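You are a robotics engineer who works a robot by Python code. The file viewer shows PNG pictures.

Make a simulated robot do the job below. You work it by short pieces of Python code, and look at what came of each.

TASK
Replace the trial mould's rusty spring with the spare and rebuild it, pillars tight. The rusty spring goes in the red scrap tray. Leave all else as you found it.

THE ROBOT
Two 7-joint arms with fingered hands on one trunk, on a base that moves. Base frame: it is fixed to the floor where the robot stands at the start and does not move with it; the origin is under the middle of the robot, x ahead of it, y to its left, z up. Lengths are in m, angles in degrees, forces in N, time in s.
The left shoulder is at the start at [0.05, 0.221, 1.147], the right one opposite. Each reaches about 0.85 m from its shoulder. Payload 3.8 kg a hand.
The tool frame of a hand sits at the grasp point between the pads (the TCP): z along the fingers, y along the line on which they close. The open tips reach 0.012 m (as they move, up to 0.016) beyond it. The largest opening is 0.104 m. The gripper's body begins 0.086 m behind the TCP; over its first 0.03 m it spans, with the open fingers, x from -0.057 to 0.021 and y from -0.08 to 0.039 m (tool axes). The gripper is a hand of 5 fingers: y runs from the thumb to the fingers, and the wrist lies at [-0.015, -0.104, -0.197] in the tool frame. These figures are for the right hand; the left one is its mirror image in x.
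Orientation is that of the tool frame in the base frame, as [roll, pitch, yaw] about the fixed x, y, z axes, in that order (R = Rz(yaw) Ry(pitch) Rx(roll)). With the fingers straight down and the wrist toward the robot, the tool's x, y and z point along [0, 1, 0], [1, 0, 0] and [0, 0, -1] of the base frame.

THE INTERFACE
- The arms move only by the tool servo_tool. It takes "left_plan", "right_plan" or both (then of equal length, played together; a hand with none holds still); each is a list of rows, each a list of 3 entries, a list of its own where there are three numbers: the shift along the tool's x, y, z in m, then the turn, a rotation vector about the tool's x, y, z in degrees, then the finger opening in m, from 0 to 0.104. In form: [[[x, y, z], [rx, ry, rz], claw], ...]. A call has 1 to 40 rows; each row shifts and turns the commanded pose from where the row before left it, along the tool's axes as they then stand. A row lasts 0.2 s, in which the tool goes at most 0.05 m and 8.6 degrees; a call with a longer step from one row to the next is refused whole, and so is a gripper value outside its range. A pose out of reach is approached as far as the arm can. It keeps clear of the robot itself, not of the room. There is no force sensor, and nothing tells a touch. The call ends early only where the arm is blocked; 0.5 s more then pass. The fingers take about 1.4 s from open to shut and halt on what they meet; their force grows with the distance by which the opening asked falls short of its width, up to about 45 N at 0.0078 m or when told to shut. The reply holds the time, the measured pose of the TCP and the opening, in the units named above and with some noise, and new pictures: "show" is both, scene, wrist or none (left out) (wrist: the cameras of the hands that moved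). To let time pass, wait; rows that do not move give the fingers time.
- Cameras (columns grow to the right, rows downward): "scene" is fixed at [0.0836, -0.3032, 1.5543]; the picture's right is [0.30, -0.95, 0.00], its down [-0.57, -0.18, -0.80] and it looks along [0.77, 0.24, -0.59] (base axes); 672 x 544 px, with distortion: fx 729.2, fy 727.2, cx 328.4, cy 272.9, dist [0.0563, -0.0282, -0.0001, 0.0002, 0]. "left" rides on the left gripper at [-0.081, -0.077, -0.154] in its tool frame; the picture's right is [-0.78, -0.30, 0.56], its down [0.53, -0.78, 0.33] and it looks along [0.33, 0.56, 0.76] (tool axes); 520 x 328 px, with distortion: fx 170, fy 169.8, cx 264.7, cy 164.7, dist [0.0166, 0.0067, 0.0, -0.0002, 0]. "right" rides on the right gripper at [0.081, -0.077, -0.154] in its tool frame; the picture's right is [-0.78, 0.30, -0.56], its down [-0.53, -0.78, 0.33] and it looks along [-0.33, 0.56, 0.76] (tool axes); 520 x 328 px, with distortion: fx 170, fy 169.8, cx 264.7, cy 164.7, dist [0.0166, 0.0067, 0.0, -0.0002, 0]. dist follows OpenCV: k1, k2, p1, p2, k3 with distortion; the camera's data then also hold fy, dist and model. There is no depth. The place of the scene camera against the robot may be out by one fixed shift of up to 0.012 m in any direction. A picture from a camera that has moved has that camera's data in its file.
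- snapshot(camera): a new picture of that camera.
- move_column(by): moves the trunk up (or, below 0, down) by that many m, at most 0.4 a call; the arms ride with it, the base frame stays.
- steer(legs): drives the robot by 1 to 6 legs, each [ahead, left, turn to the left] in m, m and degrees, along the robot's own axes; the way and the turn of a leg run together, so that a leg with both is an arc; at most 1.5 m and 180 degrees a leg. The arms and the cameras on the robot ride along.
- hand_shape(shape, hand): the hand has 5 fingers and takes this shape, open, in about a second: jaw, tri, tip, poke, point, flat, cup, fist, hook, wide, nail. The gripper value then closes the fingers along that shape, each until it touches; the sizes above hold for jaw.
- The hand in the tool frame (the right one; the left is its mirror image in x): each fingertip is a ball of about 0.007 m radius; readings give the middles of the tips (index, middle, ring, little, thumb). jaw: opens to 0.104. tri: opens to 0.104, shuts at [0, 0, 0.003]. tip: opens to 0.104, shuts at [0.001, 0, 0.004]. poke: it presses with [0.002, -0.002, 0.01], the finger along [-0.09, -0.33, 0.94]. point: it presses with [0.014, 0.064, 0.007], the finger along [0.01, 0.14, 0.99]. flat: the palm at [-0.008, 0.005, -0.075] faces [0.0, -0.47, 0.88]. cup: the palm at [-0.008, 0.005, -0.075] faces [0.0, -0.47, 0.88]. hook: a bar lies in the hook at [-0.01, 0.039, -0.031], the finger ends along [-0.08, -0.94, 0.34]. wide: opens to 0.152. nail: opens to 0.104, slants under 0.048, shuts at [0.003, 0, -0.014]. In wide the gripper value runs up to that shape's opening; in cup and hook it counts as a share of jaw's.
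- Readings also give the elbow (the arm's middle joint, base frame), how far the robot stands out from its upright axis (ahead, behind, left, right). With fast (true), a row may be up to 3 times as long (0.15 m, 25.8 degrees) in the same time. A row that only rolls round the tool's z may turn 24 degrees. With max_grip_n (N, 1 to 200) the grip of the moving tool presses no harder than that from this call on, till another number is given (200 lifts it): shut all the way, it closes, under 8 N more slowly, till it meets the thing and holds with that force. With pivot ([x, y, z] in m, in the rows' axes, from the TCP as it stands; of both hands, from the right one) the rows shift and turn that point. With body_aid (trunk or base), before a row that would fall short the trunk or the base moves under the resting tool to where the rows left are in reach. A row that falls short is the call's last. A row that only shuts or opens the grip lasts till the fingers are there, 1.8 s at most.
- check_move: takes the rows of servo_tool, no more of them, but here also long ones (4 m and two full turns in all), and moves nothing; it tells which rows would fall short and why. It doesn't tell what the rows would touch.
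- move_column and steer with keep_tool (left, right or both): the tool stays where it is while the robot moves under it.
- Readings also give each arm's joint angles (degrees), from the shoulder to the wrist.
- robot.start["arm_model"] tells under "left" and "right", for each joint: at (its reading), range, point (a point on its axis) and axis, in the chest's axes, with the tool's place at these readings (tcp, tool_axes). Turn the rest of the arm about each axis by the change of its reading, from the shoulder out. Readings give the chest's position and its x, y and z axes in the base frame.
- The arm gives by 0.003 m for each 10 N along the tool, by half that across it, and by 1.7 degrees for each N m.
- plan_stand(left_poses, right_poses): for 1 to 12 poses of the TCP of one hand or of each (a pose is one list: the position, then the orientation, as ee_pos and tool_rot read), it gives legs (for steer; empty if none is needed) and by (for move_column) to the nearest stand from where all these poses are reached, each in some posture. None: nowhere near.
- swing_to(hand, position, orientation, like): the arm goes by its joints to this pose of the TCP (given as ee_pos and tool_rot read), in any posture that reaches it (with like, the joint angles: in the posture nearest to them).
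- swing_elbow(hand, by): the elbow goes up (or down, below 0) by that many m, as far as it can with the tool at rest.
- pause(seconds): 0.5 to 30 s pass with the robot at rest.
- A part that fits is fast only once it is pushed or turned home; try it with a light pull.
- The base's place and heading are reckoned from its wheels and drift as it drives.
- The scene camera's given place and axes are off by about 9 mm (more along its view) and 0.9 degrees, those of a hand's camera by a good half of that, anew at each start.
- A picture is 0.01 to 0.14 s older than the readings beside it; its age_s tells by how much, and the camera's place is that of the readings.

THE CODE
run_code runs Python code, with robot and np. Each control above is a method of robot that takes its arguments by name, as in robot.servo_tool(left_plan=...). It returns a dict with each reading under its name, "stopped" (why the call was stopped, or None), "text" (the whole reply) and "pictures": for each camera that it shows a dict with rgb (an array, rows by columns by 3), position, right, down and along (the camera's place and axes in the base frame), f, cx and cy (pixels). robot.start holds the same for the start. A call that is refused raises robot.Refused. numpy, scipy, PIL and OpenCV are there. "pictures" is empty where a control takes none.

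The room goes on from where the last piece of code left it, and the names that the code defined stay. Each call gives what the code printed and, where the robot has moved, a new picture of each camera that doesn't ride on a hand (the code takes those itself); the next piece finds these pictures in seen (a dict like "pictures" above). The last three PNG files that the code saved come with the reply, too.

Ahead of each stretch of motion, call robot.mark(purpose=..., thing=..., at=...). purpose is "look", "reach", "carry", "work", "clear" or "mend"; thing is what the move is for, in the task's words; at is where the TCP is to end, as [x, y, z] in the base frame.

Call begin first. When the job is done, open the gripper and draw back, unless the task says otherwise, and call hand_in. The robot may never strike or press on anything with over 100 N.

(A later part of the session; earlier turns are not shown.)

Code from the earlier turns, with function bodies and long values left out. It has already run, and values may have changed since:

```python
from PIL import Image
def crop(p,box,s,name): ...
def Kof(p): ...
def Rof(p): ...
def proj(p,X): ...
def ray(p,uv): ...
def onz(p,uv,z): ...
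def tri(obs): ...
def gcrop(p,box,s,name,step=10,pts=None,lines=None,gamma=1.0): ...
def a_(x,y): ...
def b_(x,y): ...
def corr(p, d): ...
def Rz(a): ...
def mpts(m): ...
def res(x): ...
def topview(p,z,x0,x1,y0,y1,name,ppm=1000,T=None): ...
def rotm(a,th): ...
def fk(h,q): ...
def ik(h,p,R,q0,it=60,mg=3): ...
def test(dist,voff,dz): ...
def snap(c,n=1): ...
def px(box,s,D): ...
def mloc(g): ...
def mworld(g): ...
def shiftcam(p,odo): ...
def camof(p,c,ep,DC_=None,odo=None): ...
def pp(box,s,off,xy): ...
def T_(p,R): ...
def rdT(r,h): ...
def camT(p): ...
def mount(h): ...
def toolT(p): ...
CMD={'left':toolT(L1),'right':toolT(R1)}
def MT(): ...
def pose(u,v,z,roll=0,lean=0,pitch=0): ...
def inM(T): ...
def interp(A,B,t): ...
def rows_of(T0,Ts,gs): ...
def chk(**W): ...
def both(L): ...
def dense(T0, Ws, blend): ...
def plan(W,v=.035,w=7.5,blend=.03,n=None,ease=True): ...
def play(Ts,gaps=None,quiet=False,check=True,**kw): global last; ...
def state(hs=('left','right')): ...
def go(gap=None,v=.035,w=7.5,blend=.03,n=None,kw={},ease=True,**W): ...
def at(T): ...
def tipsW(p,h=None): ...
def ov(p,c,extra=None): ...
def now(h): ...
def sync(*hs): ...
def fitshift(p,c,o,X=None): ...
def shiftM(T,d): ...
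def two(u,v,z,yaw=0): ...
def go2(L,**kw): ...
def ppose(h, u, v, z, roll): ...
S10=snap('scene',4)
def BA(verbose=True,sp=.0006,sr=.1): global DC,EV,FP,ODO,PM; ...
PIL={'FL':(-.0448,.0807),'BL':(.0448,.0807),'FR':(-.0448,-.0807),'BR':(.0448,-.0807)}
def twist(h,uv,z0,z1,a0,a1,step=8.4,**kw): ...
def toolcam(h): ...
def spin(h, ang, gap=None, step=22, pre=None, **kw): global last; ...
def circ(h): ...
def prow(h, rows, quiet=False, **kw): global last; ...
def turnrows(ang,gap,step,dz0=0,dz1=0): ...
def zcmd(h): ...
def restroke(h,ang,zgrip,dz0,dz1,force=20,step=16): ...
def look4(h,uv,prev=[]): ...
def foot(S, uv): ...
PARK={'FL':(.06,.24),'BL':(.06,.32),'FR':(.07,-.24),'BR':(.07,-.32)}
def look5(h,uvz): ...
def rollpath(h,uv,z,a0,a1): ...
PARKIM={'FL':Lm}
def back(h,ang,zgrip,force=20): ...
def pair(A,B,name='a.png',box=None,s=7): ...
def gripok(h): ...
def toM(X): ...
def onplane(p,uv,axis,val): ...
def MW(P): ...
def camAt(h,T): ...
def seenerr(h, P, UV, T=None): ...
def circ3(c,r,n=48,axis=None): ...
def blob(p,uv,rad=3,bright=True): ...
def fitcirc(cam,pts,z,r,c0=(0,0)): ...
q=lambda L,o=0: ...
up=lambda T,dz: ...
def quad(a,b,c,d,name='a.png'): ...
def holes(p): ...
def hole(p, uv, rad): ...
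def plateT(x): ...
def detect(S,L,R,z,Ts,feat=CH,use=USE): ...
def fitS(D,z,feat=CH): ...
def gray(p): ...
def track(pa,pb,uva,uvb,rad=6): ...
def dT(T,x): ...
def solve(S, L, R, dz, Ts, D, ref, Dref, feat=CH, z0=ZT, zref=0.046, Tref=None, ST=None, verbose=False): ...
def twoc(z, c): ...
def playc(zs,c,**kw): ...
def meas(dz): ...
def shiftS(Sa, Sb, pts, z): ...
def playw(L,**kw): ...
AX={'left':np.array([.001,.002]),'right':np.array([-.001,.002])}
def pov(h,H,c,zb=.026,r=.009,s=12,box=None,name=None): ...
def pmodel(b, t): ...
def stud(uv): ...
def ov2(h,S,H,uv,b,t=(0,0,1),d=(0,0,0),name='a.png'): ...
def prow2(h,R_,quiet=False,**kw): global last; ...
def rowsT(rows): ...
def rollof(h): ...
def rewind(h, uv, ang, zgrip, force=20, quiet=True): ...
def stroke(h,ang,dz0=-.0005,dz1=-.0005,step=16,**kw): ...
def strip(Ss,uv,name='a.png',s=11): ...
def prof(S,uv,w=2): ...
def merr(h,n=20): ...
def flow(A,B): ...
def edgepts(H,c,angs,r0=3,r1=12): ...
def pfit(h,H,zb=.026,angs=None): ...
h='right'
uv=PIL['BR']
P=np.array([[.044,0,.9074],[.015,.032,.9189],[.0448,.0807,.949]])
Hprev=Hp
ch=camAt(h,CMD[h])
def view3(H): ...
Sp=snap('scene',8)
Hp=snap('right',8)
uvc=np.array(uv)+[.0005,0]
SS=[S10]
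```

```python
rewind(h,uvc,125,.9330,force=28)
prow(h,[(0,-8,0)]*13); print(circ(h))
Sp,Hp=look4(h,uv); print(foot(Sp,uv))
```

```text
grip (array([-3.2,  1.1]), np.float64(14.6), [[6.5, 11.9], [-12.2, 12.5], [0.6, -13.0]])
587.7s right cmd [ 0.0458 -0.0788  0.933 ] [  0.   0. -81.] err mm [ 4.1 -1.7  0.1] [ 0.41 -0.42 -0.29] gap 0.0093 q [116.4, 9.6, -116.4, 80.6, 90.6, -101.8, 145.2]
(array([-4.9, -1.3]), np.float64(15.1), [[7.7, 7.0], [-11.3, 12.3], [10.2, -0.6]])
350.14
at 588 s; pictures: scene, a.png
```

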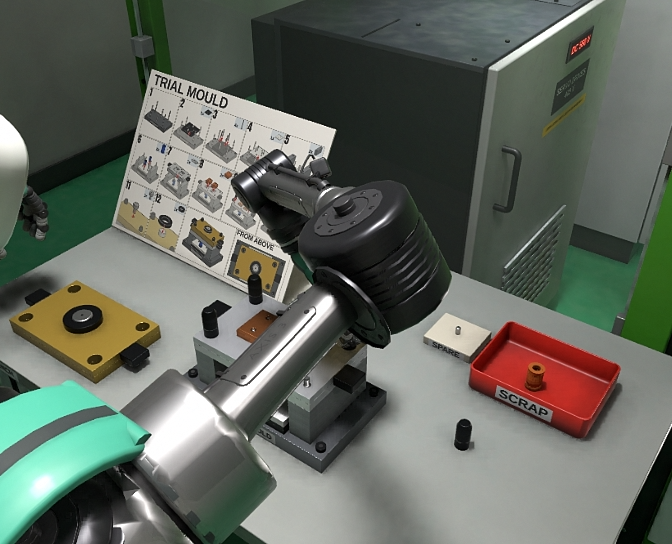

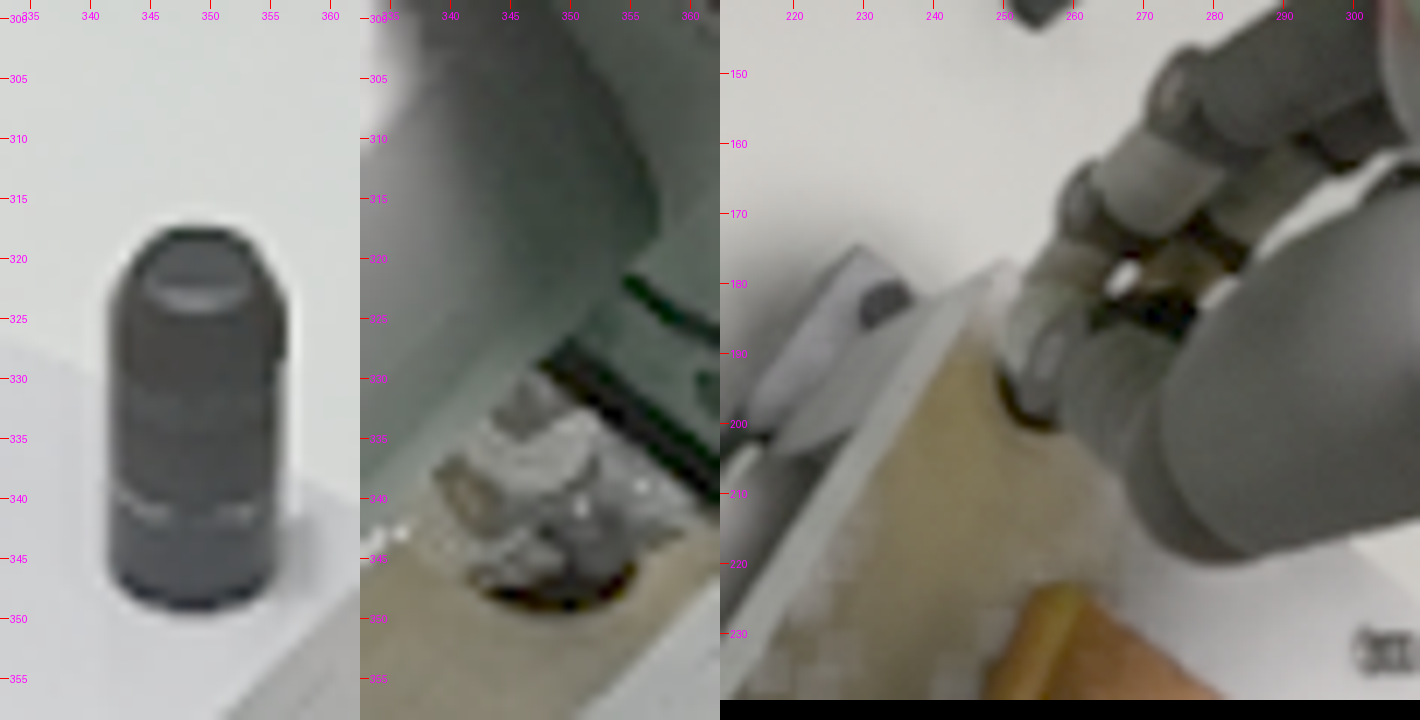

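```python
robot.mark(purpose='mend',thing='back-right pillar',at=at(ppose(h,*uvc,.933,-95)))
AX['right']=np.array([.0003,.0018]); uvc=np.array(uv)+[.0005,-.0014]
R_=rowsT([(0,0,.036),(0,0,.036)][:1]+turnrows(85,.036,22)+[(0,0,0)])
rewind(h,uvc,85,.9330,force=27); c_,r_,t_=circ(h)
if r_<13 or r_>16.5 or c_[0]<-1.8: raise RuntimeError('grip?')
prow(h,[(0,-8,0)]*12); print(circ(h))
Sp,Hp=look4(h,uv); print(foot(Sp,uv))
```

```text
grip (array([0.7, 2. ]), np.float64(15.0), [[6.6, 15.8], [-10.9, 11.6], [0.2, -13.0]])
594.7s right cmd [ 0.0451 -0.0803  0.933 ] [  0.   0. -92.] err mm [-8.4 -0.7 -0.4] [-0.22 -0.13 -0.57] gap 0.0059 q [115.3, 7.8, -115.9, 75.9, 96.5, -105.9, 152.6]
(array([-2. ,  9.1]), np.float64(9.3), [[6.0, 13.9], [-10.8, 6.1], [-4.5, 0.1]])
350.19
at 595 s; pictures: scene, a.png
```

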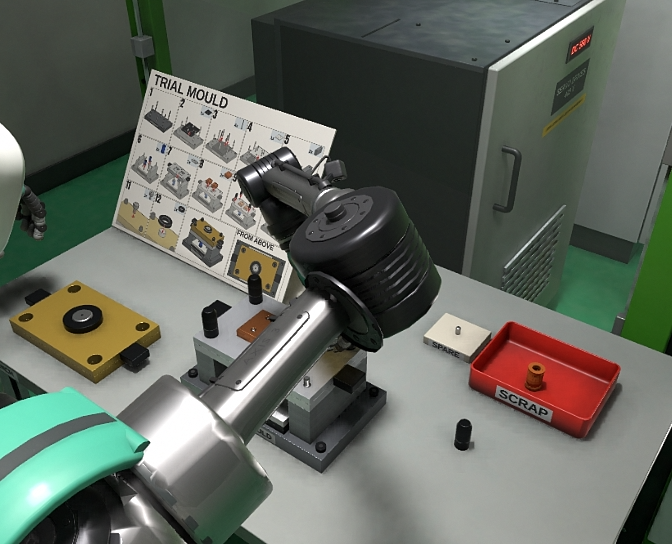

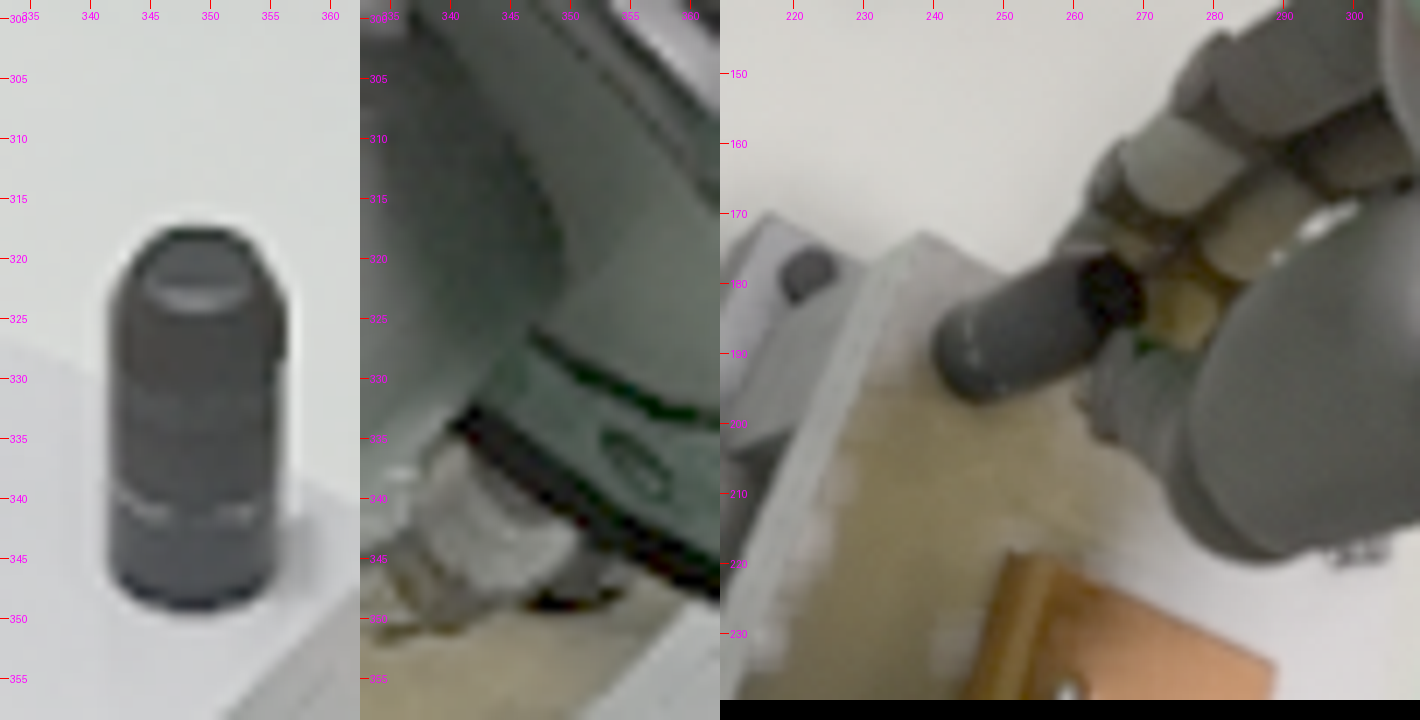

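```python
robot.mark(purpose='clear',thing='back-right pillar',at=at(up(CMD[h],.05)))
prow(h,[(0,0,.036)])
AX['right']=np.array([-.001,.002])
T1=ppose(h,*PARK['FR'],.8275,20)@T_([-.002,-.0008,0],np.eye(3))
W=[ppose(h,*uvc,.955,-85),ppose(h,*uvc,.99,-60),ppose(h,.06,-.17,.985,-20),up(T1,.11),up(T1,.05),T1]
robot.mark(purpose='reach',thing='front-right pillar',at=at(T1))
go(right=W,v=.035,w=8.2,blend=.02)
Ra=snap('right',4); pair(PARKIM['FR'],Ra,'b.png')
for H_ in (Ra,PARKIM['FR']): print(pfit('right',H_,.0265)[0])
Sr=snap('scene',16); strip([S10,Sr],PIL['BR'],s=14); print(prof(S10,PIL['BR'])); print(prof(Sr,PIL['BR']))
```

```text
596.0s right cmd [ 0.0451 -0.0803  0.933 ] [  0.   0. -92.] err mm [-0.8  1.6  1.6] [ 0.22  0.25 -0.27] gap 0.0371 q [115.4, 7.7, -115.8, 75.3, 96.0, -105.5, 151.9]
600.1s right cmd [ 0.0677 -0.2419  0.8275] [ 0.  0. 20.] err mm [-0.5  2.2 -0.4] [ 0.12  0.14 -0.17] gap 0.0364 q [109.0, 59.7, -123.9, 102.2, 67.5, -31.8, 36.2]
(array([-3.16,  2.85]), array([ 0.1, -0.3,  0.1,  0.1, -0.5, -0.3,  0.5,  0.6,  0.4, -0.4, -0.2,  0.1, -0.1, -0.4,  0.2,  0.2, -0.2]))
(array([-3.55,  0.98]), array([ 0. , -0.2, -0.2,  0.1, -0.2, -0.4,  0.5,  0.4,  0.3,  0.1,  0.1,  0.2, -0.6, -0.2, -0.1, -0. ,  0.1]))
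[np.float32(349.9), np.float32(349.93)]
[ 19.8  20.3  20.3  20.6  20.3  15.   11.8  99.  158.1 157.8 159.4 159.4]
[ 20.1  20.6  20.9  21.4  21.4  16.2  10.3  96.2 159.8 158.  161.2 160.7]
at 600 s; pictures: scene, b.png, a.png
```

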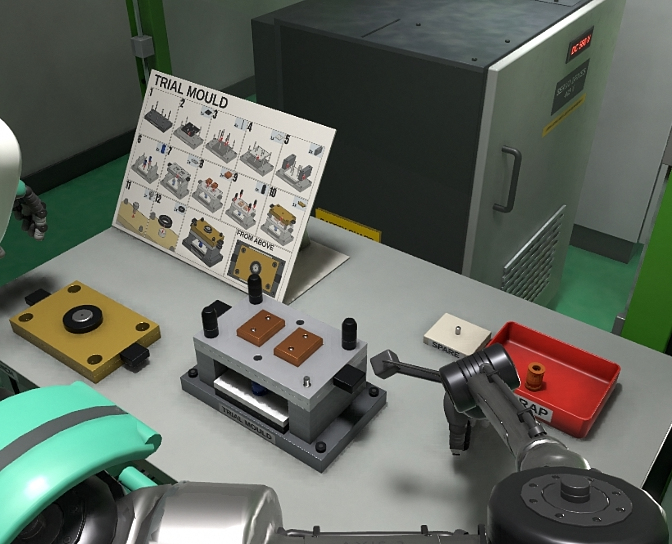

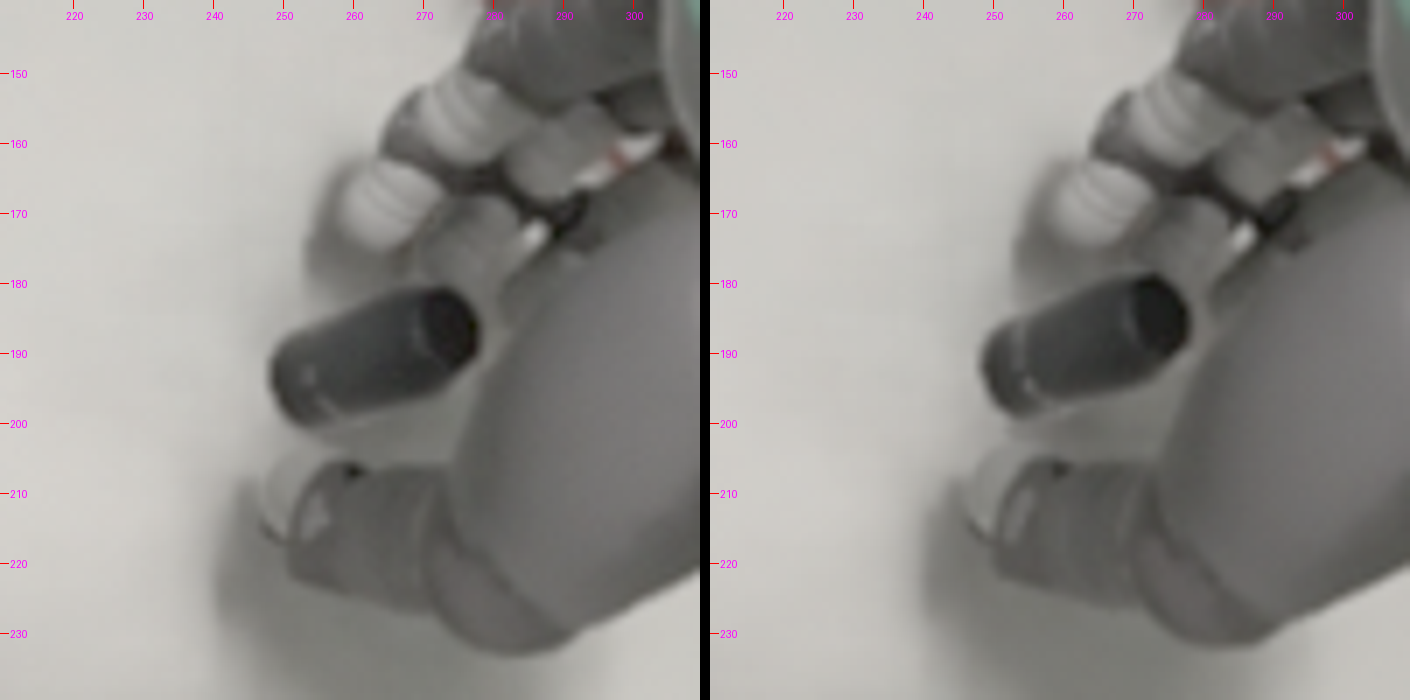

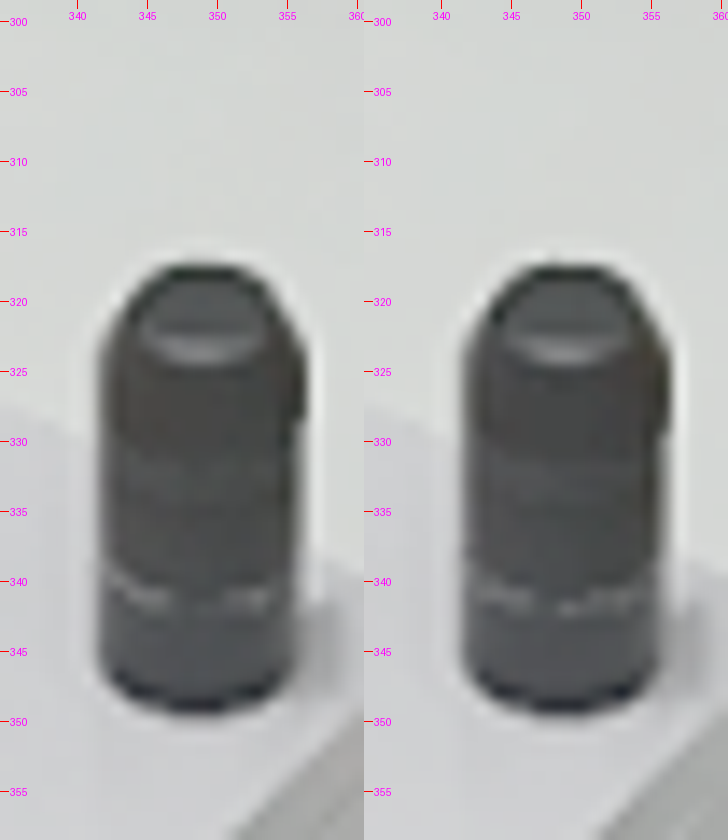

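```python
T=CMD[h]@T_([-.0019,.0012,0],np.eye(3))
play({h:[T,T]},{h:[.036,0]},max_grip_n=20)
print(circ(h)); Ra2=snap('right',4); f=pfit('right',Ra2,.0265,180-np.arange(-70,50,10))[0]; print(f)
c_,r_,t_=circ(h)
if r_<13 or r_>16.5: raise RuntimeError('grip?')
AX['right']=(np.array(c_)+f[0]+[0,2.])/2000; print(AX)
uv=PIL['FR']; uvc=np.array(uv)+[.0008,-.0005]; T1=ppose(h,*uvc,.951,203)
W=[up(CMD[h],.06),ppose(h,.055,-.235,.975,55),ppose(h,-.01,-.17,.995,130),ppose(h,*uvc,.985,195),T1]
robot.mark(purpose='carry',thing='front-right pillar',at=at(T1))
go(right=W,v=.03,w=8.2,blend=.025)
print(circ(h))
Sp=snap('scene',8); Hp=snap('right',12); ov2(h,Sp,Hp,uv,(*uv,.9255),name='b.png'); ch=camAt(h,CMD[h])
PF=np.array([[-.044,0,.9074],[.044,0,.9074],[.015,.032,.9189],[-.015,.032,.9189],[.015,-.032,.9189],[-.015,-.032,.9189]])
gcrop(Hp,(190,130,370,300),8,'a.png',gamma=.6,pts=proj(ch,MW(PF)),lines=[proj(ch,MW(x)) for x in stud(uv)]+[proj(ch,MW(x)) for k in ('BR','BL') for x in pmodel((*PIL[k],.9074),(0,0,1))]); print(proj(ch,MW(PF)))
```

```text
602.0s right cmd [ 0.0695 -0.2433  0.8275] [ 0.  0. 20.] err mm [-1.6  1.5  0.1] [ 0.15  0.03 -0.17] gap 0.0124 q [108.9, 59.6, -123.9, 101.9, 67.7, -31.6, 35.9]
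(array([-2.2,  1.5]), np.float64(14.8), [[5.9, 13.8], [-10.1, 13.9], [1.2, -12.9]])
(array([-1.93, -0.12]), array([-0.3,  0.1, -0.2,  0.3,  0.1,  0.2,  0.1,  0. , -0.4, -0.2,  0.1,  0.1]))
{'left': array([0.0005, 0.002 ]), 'right': array([-0.0021,  0.0017])}
607.7s right cmd [-0.0416 -0.0824  0.951 ] [   0.    0. -157.] err mm [-1.5  0.3  0.7] [-0.13  0.02 -0.33] gap 0.0115 q [111.3, 17.5, -107.8, 77.7, 126.1, -110.3, -144.6]
(array([-4.6,  0.9]), np.float64(14.1), [[5.3, 10.9], [-12.3, 12.7], [0.2, -12.4]])
[[281.9897 240.6724]
 [239.6159 308.2151]
 [278.7528 304.5333]
 [291.2344 279.0409]
 [244.3549 261.8688]
 [260.456  239.9921]]
at 608 s; pictures: scene, b.png, a.png
```

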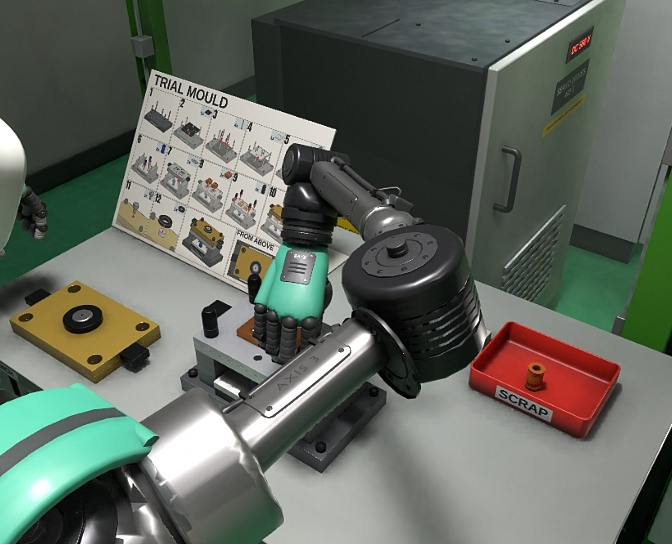

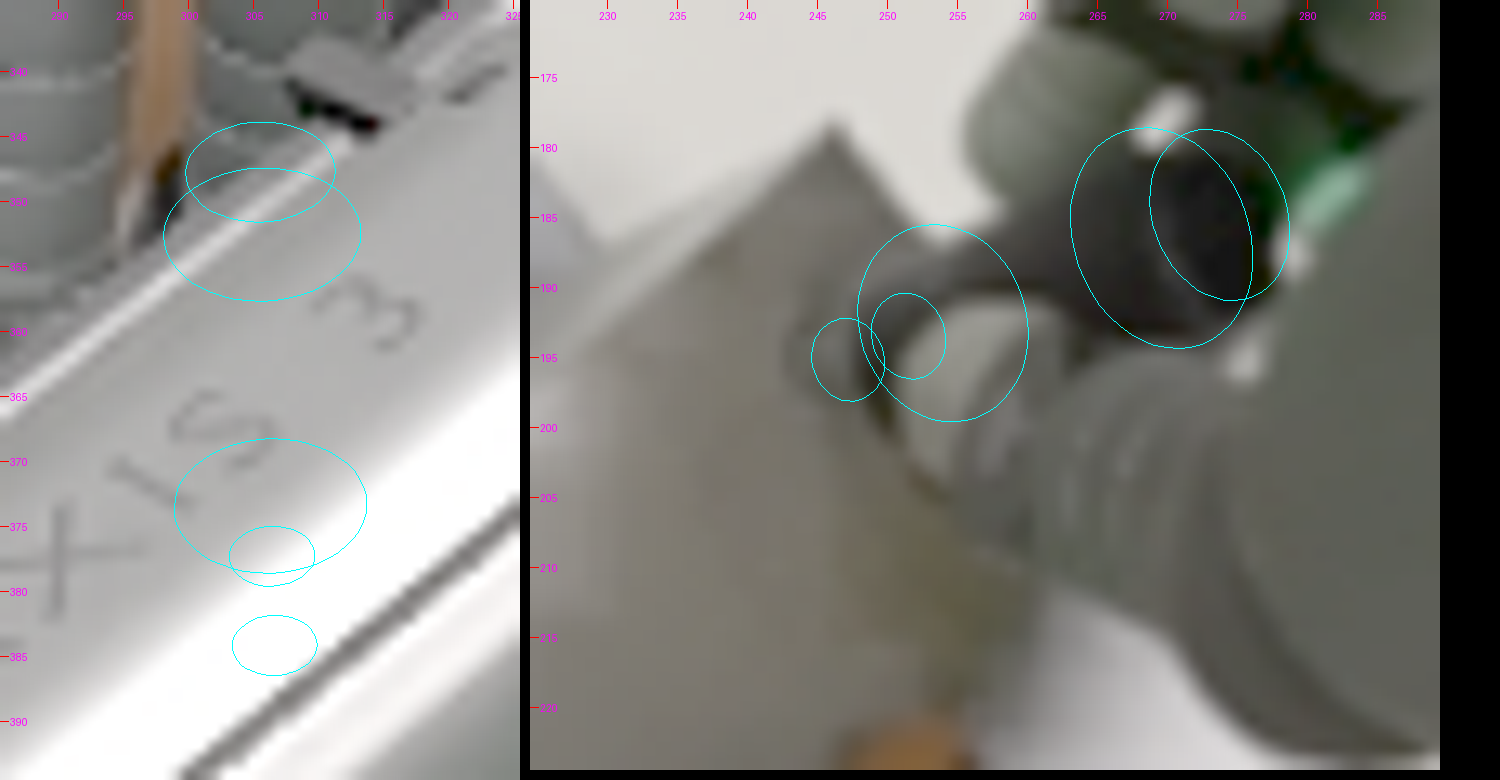

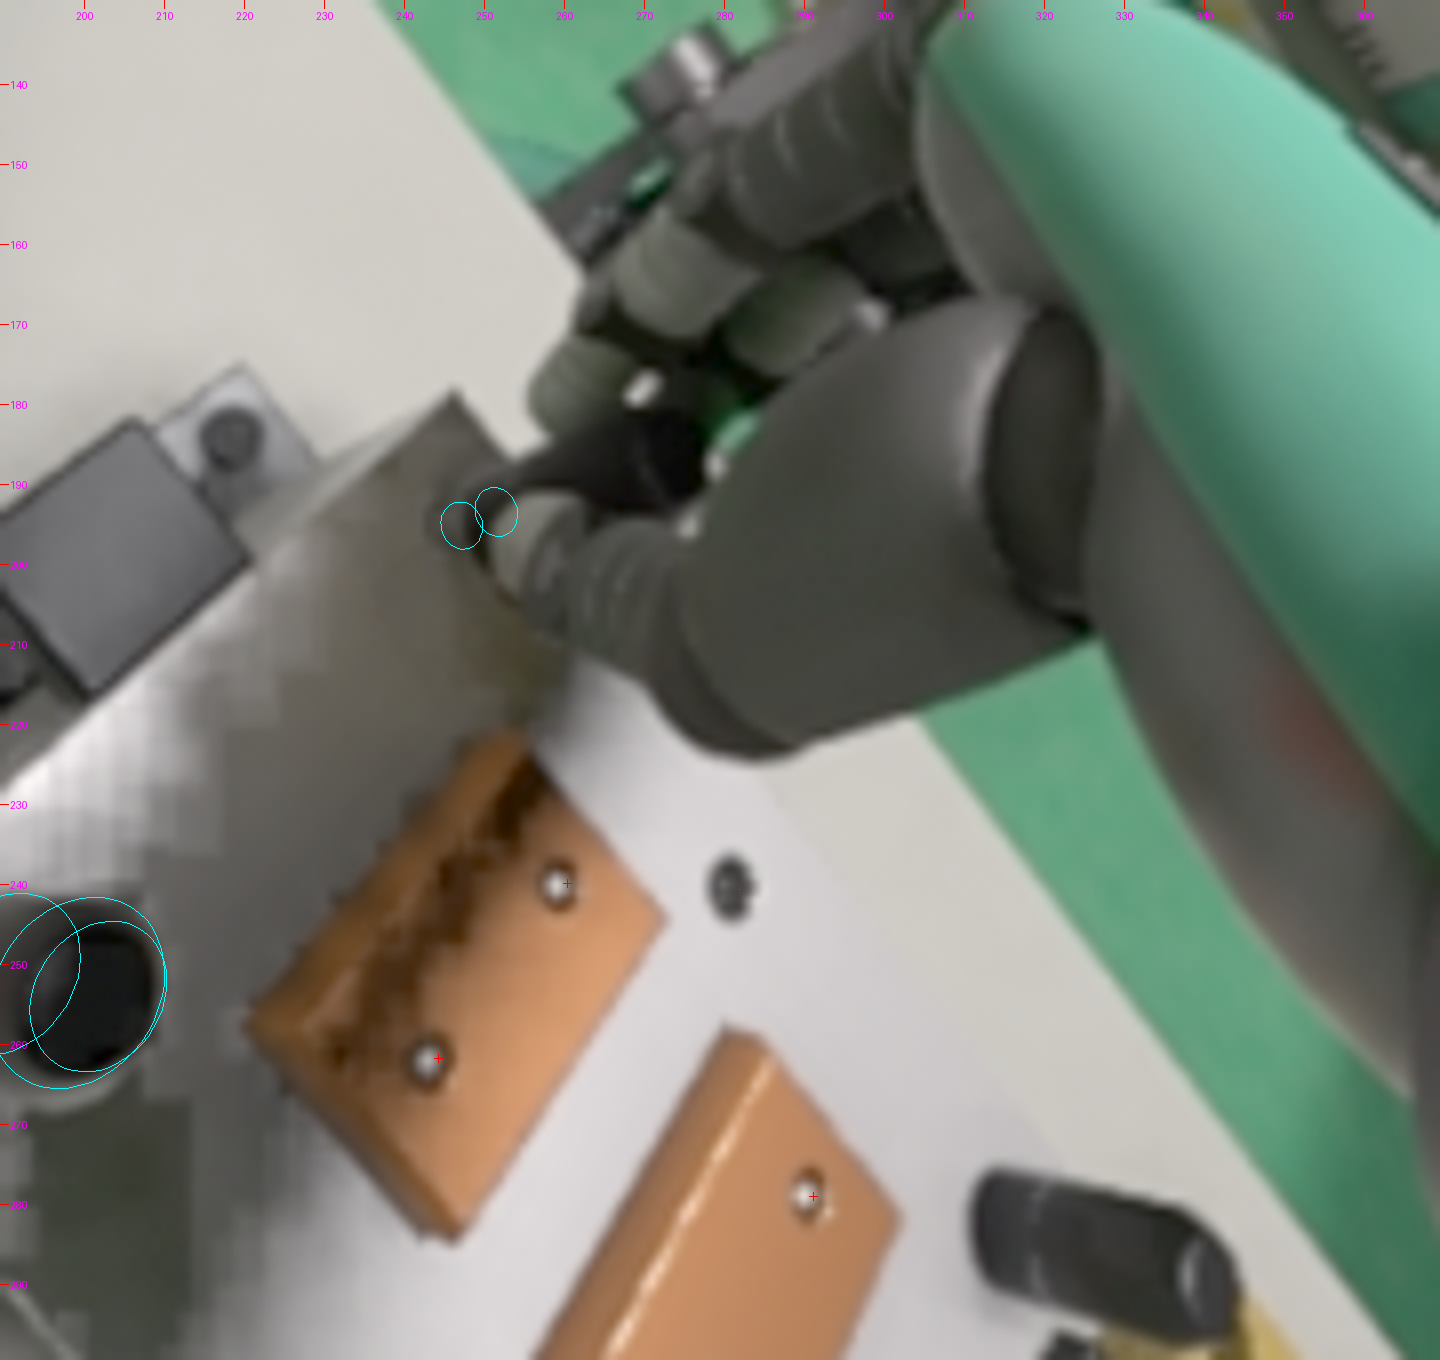

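```python
Hp=snap('right',20)
E={'rgb':np.clip((Hp['f32']-18)*4.5,0,255).astype(np.uint8)}; tc=toolcam(h)
im=Image.new('RGB',(1450,1210))
im.paste(gcrop(E,(235,178,275,211),18,None,step=5),(0,0))
im.paste(gcrop(E,(235,178,275,211),18,None,step=5,lines=[proj(tc,circ3([-.003,0,.0265],.009))]),(730,0))
im.paste(pov('right',Hp,(-.003,0),zb=.0265),(0,610)); im.paste(pov('right',Ra2,(-.00193,-.00012),zb=.0265),(730,610)); im.save('a.png')
print(proj(tc,[[-.003,0,.0265],[-.003,0,.0445],[-.0021,.0017,.0445]]),proj(ch,MW([[*uv,.9074]])))
```

```text
[[253.261  194.2404]
 [246.4405 196.8234]
 [246.3466 195.4   ]] [[247.2475 195.1858]]
at 608 s; pictures: a.png
```

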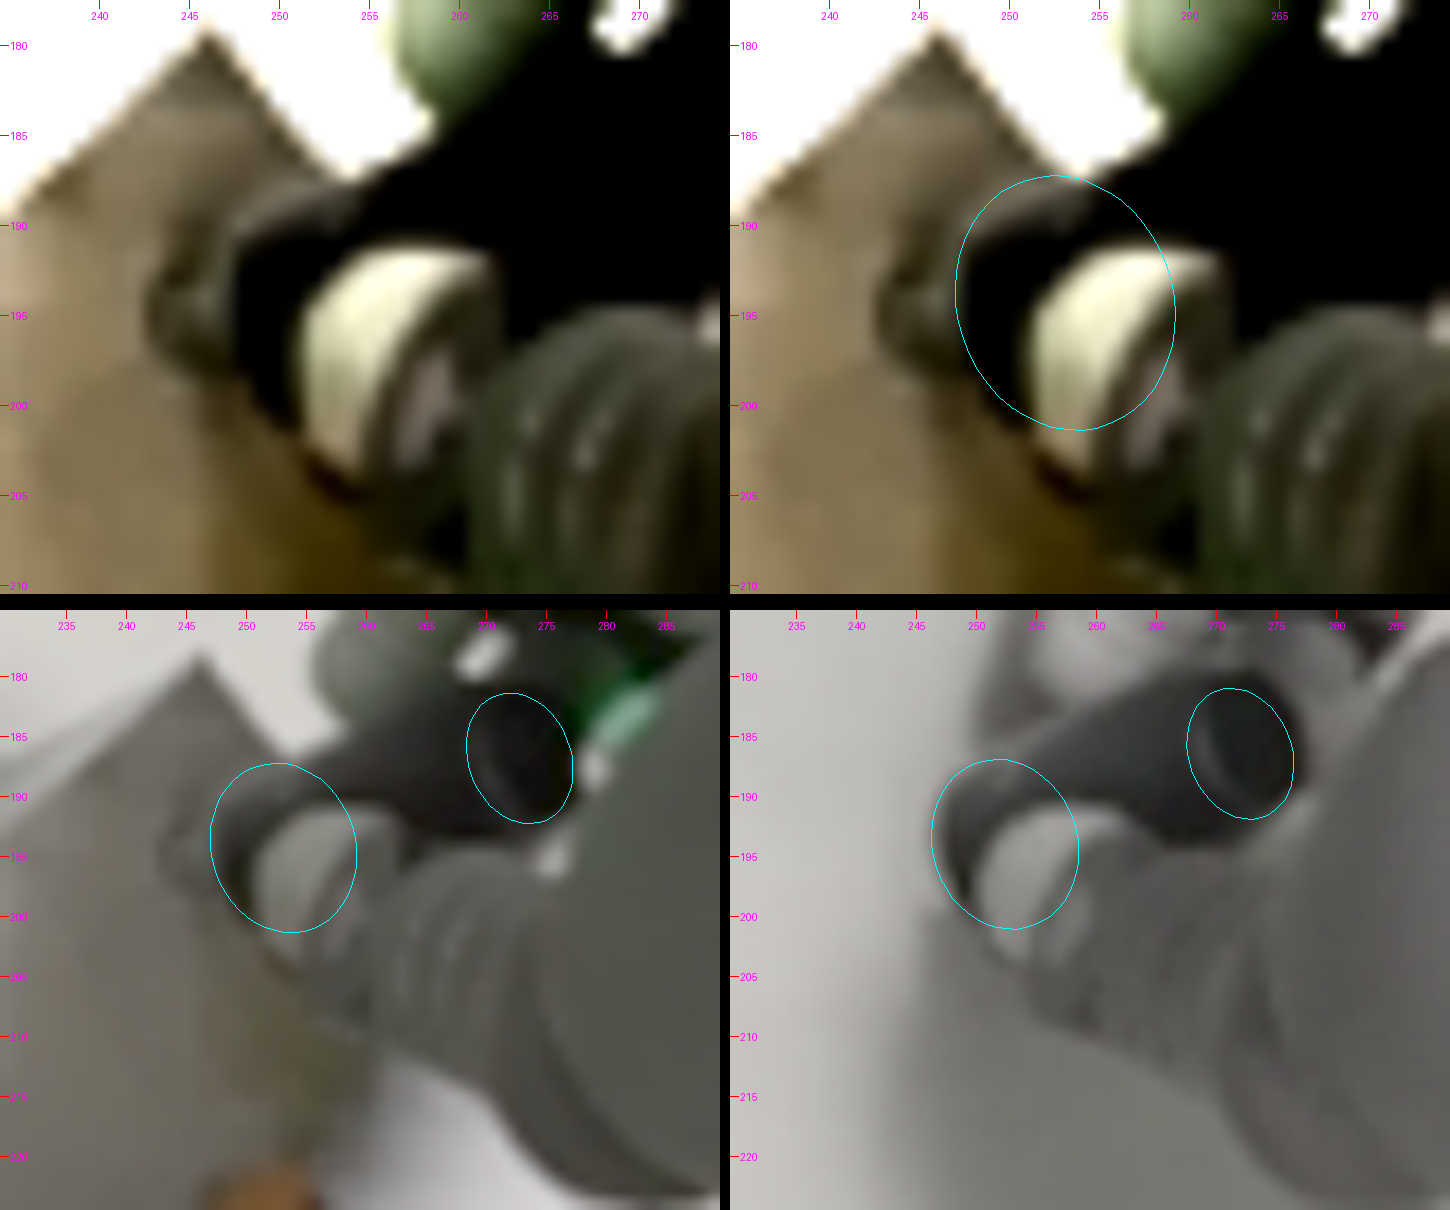

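```python
Hprev=Hp; T0=CMD[h]@T_([.0016,.0021,0],np.eye(3))
play({h:[up(T0,z-.951) for z in (.9495,.947,.9435,.9400)]}); print(circ(h))
Hp=snap('right',12); ch=camAt(h,CMD[h]); Sp=snap('scene',8)
im=Image.new('RGB',(1450,1310))
im.paste(gcrop(Hprev,(230,175,290,225),12,None,step=5,gamma=.5),(0,0))
im.paste(gcrop(Hp,(230,175,290,225),12,None,step=5,gamma=.5),(730,0))
im.paste(gcrop(Hp,(230,220,320,290),10,None,step=5,pts=proj(ch,MW(PF)),gamma=.7),(0,610)); im.save('a.png')
```

```text
608.9s right cmd [-0.0429 -0.0847  0.94  ] [   0.    0. -157.] err mm [1.5 0.3 1.3] [ 0.03  0.01 -0.56] gap 0.01 q [110.2, 17.8, -108.0, 78.1, 125.2, -109.4, -144.6]
(array([-4.7,  0.4]), np.float64(14.4), [[5.9, 10.2], [-12.3, 12.7], [0.1, -13.2]])
at 609 s; pictures: scene, a.png
```

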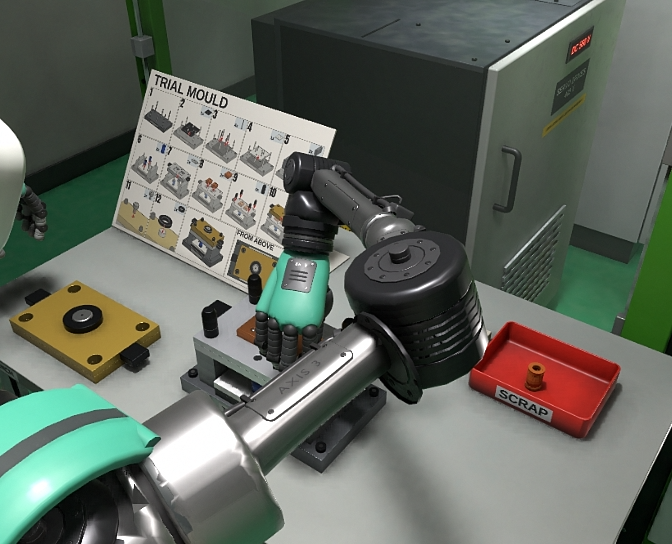

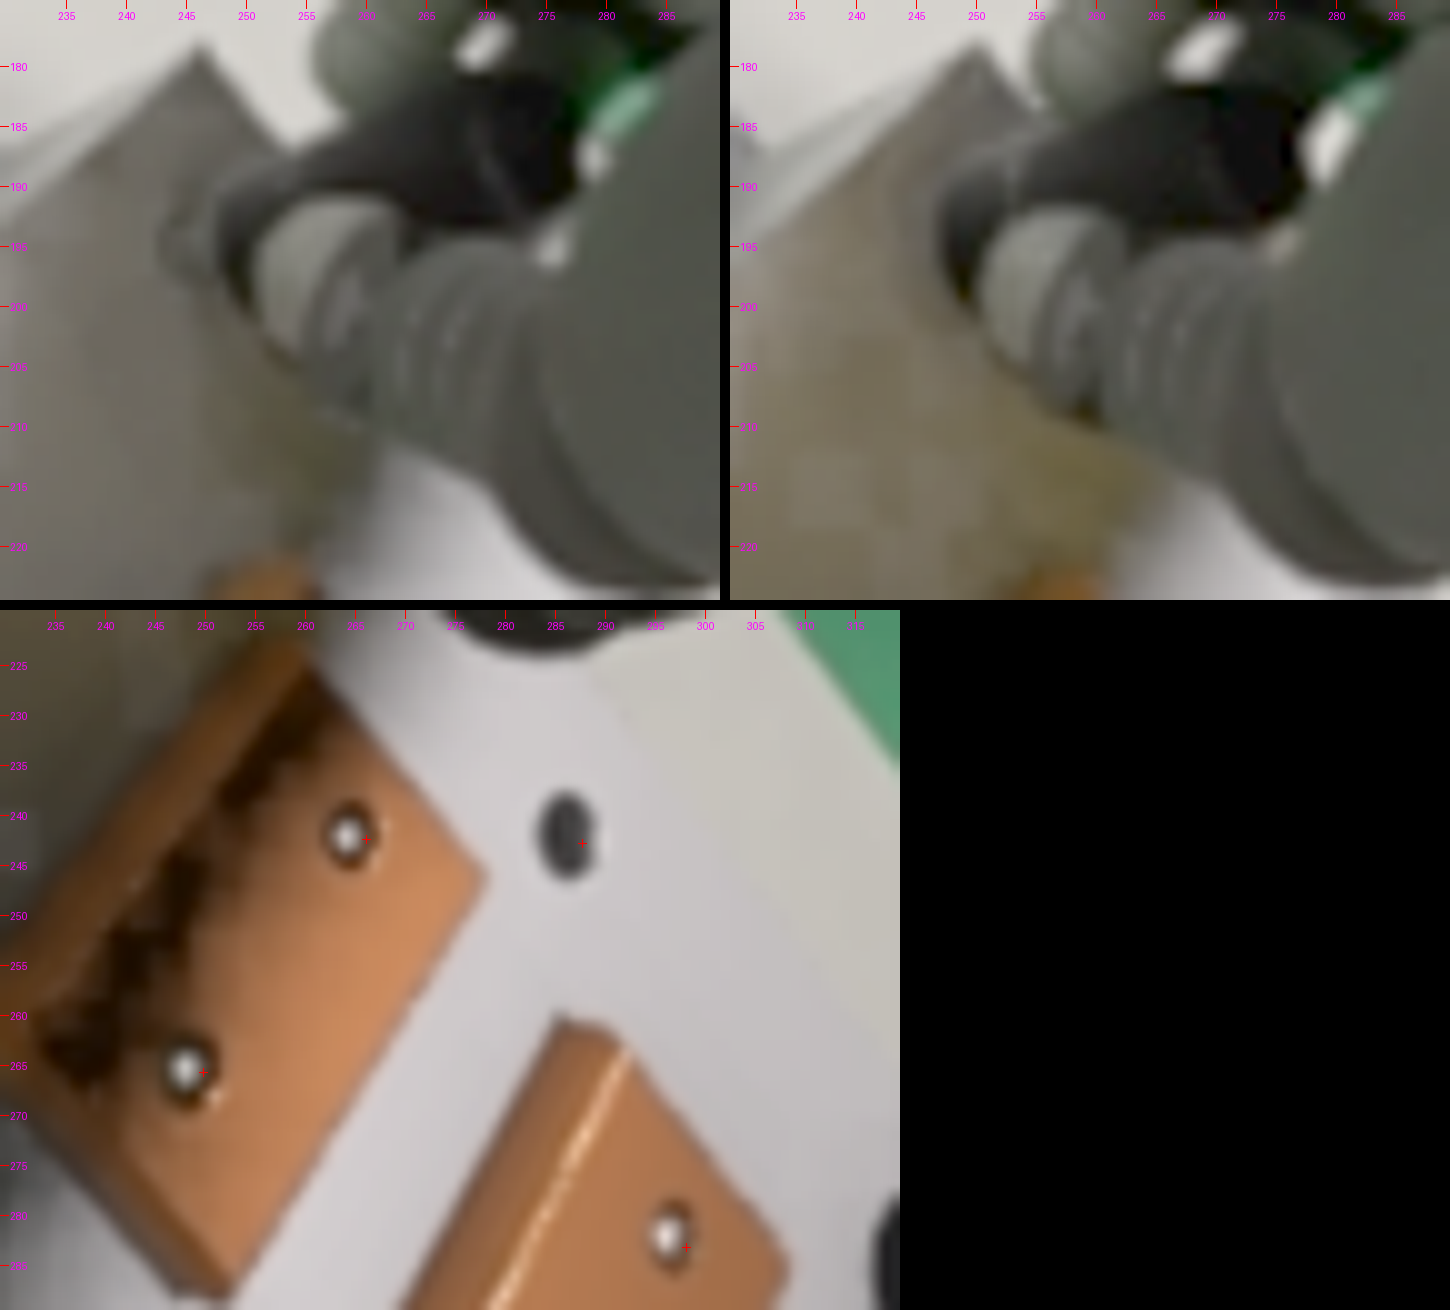

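```python
AX['right']=np.array([-.002,.0012]); uvc=np.array(uv)+[.0005,-.0006]
robot.mark(purpose='work',thing='front-right pillar',at=at(ppose(h,*uvc,.935,-92)))
d=(np.linalg.inv(CMD[h])@ppose(h,*uvc,.9362,203))[:3,3]; print(d)
R_=[[list(d/2),[0,0,0],0],[list(d/2),[0,0,0],0]]+rowsT(turnrows(-295,0,16,0,-.001))
prow2(h,R_,max_grip_n=20); print(circ(h))
Sp=snap('scene',8); Hp=snap('right',8); ov2(h,Sp,Hp,uv,(*uv,.9115)); print(foot(Sp,uv),foot(S10,uv))
```

```text
[-0.0017 -0.0013  0.0038]
613.6s right cmd [-0.0423 -0.0802  0.9352] [  0.   0. -92.] err mm [1.9 0.5 4.9] [ 0.36 -0.2  -0.5 ] gap 0.0115 q [122.5, 12.7, -117.8, 97.4, 103.7, -103.0, 166.8]
(array([-3.7,  0.5]), np.float64(14.7), [[7.3, 10.2], [-10.0, 13.8], [1.0, -13.4]])
387.51 389.85
at 614 s; pictures: scene, a.png
```

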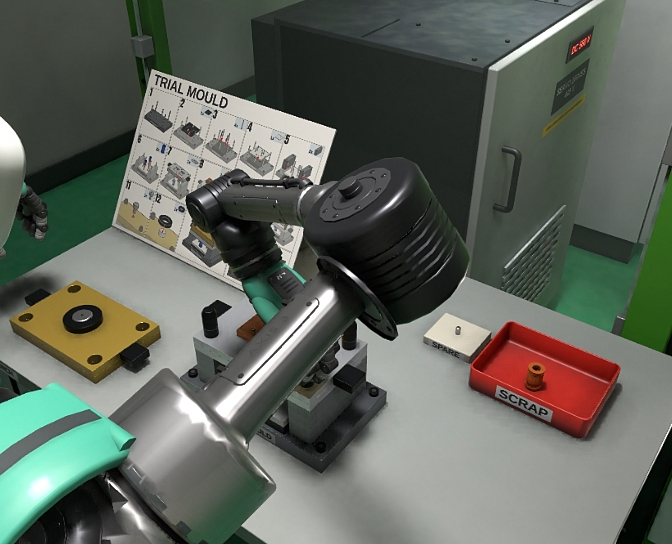

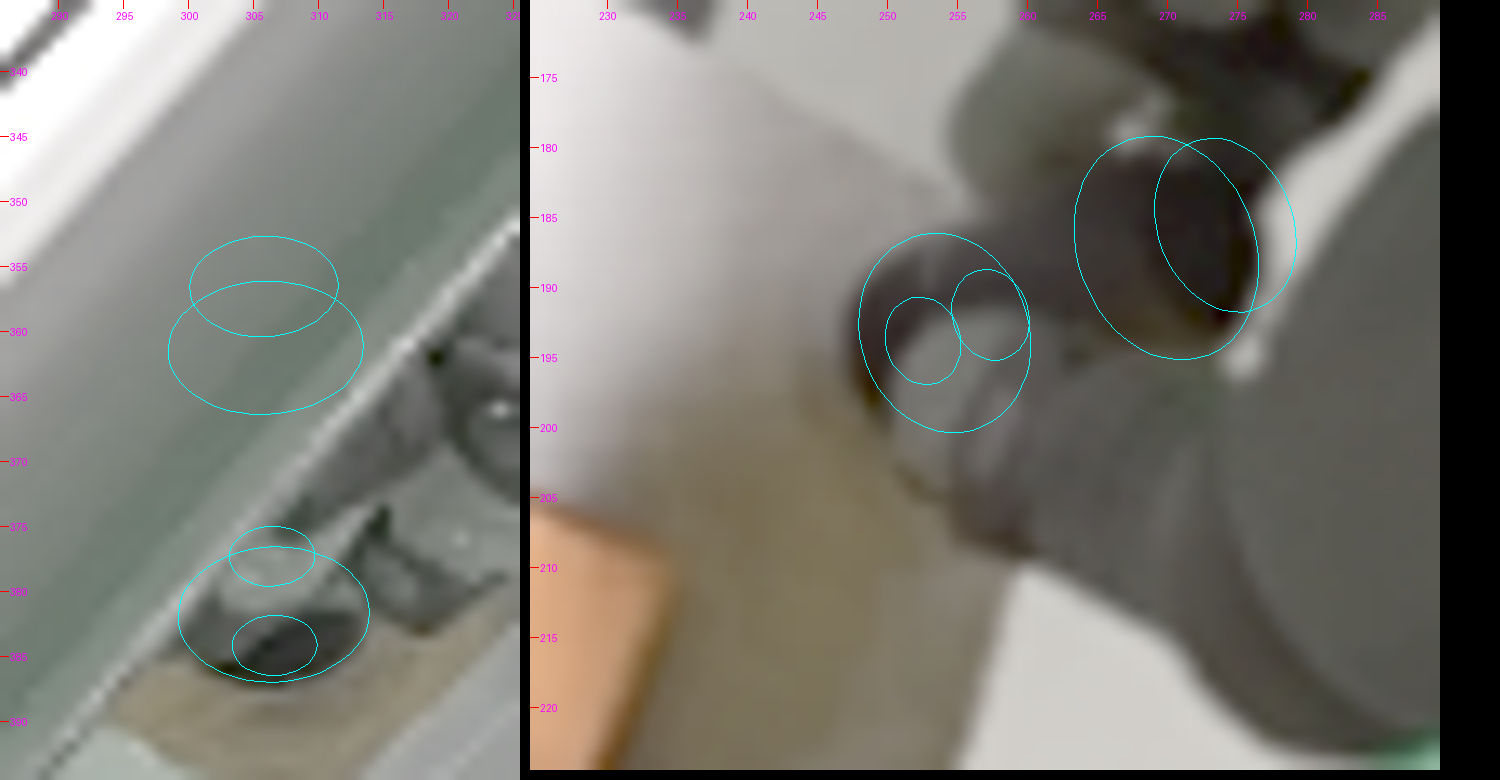

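```python
AX['right']=np.array([-.0008,.0018]); uvc=np.array(uv)+[0,-.0008]; SS=[S10]
for zg,F in [(.9365,20),(.9355,20),(.9345,20),(.9335,24)]:
    rewind(h,uvc,295,zg,force=F); c_,r_,t_=circ(h)
    if r_<13 or r_>16.5 or abs(c_[0])>5: raise RuntimeError('grip?')
    stroke(h,-295,dz0=-.0004,dz1=-.0004); SS.append(snap('scene',8))
strip(SS,uv,s=10)
```

```text
grip (array([0.5, 2. ]), np.float64(14.8), [[6.8, 15.3], [-11.7, 10.2], [0.6, -12.8]])
624.7s right cmd [-0.0439 -0.0797  0.9357] [  0.   0. -92.] err mm [-1.6  0.1  1.8] [-0.05 -0.19 -0.33] gap 0.0106 q [121.9, 12.8, -117.5, 97.8, 103.6, -103.1, 167.0]
  end  (array([1. , 2.7]), np.float64(13.9), [[6.8, 15.3], [-10.9, 9.9], [-0.1, -11.1]])
  grip (array([-0.2,  1.6]), np.float64(15.0), [[6.3, 15.1], [-10.8, 12.2], [0.6, -13.3]])
635.7s right cmd [-0.0439 -0.0797  0.9347] [  0.   0. -92.] err mm [-3.1  3.5  2.1] [ 0.12 -0.   -0.71] gap 0.0095 q [122.8, 12.7, -117.6, 98.1, 104.4, -102.9, 167.6]
  end  (array([0.4, 3.3]), np.float64(14.4), [[7.8, 15.6], [-12.2, 10.3], [2.0, -11.0]])
  grip (array([0.2, 2. ]), np.float64(14.6), [[6.5, 15.2], [-10.6, 11.8], [1.0, -12.5]])
646.8s right cmd [-0.0439 -0.0797  0.9337] [  0.   0. -92.] err mm [-2.1  1.5  1.8] [-0.03  0.24 -0.5 ] gap 0.0123 q [122.1, 12.5, -118.1, 97.7, 104.0, -102.2, 167.1]
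  end  (array([1.2, 2.9]), np.float64(14.6), [[6.7, 16.4], [-10.9, 11.0], [1.5, -11.7]])
  grip (array([0.6, 1.5]), np.float64(15.6), [[6.2, 16.0], [-11.2, 11.7], [0.1, -14.1]])
657.3s right cmd [-0.0439 -0.0797  0.9327] [  0.   0. -92.] err mm [-2.4  1.3  0.8] [-0.19  0.15 -0.38] gap 0.0096 q [121.2, 12.9, -117.6, 97.7, 103.2, -102.7, 167.3]
  end  (array([0.4, 3.6]), np.float64(13.7), [[6.9, 15.7], [-11.0, 11.3], [0.6, -10.1]])
[np.float32(389.85), np.float32(388.19), np.float32(388.76), np.float32(389.44), np.float32(389.96)]
at 658 s; pictures: scene, a.png
```

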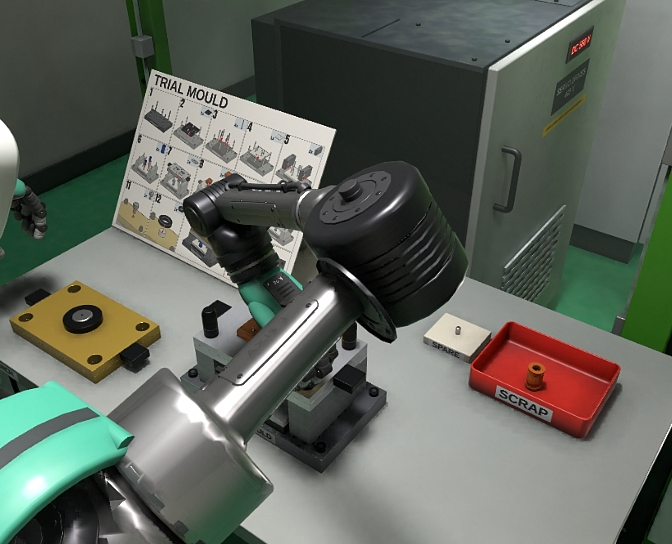

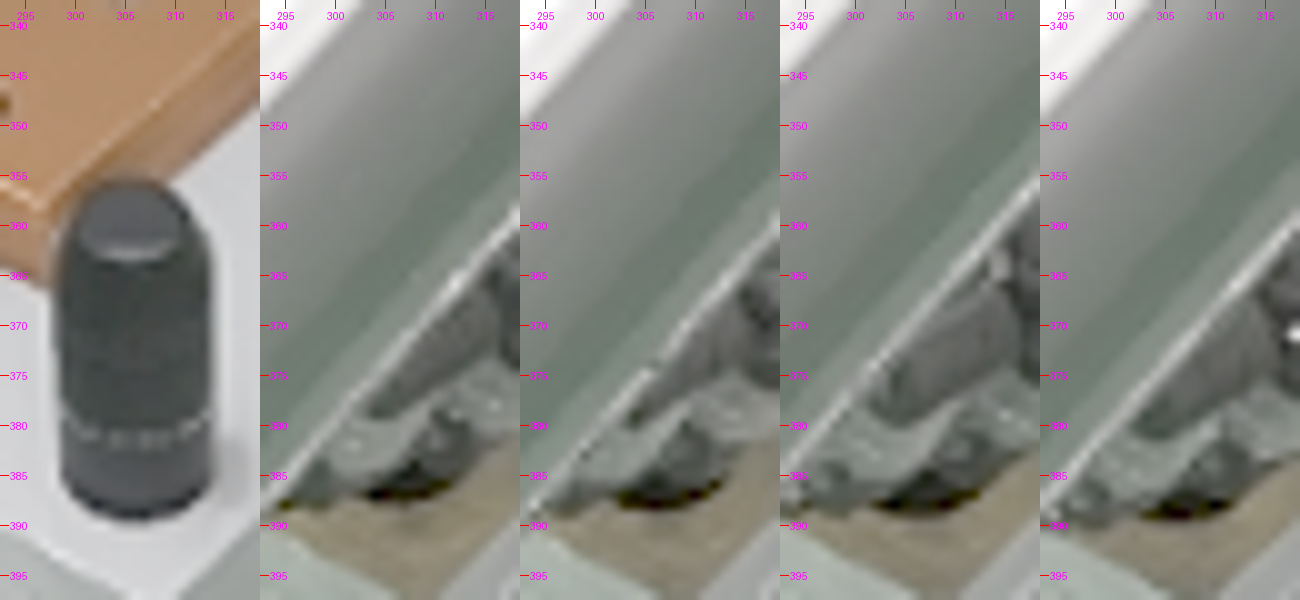

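```python
AX['right']=np.array([-.0013,.0018]); uvc=np.array(uv)+[.0003,-.001]
rewind(h,uvc,90,.9330,force=26)
prow(h,[(0,-8,0)]*7); print(circ(h))
Sp,Hp=look4(h,uv); print(foot(Sp,uv))
```

```text
grip (array([-1.6,  2.6]), np.float64(14.2), [[7.0, 13.9], [-11.2, 13.0], [0.5, -11.5]])
668.1s right cmd [-0.0444 -0.0795  0.933 ] [  0.   0. -58.] err mm [-0.6  1.2  1.3] [ 0.09 -0.08 -0.32] gap 0.0095 q [126.7, 18.6, -118.6, 113.2, 87.1, -93.8, 145.4]
(array([-3. ,  2.1]), np.float64(13.8), [[5.7, 12.8], [-10.5, 13.7], [-2.7, -11.7]])
None
at 668 s; pictures: scene, a.png
```

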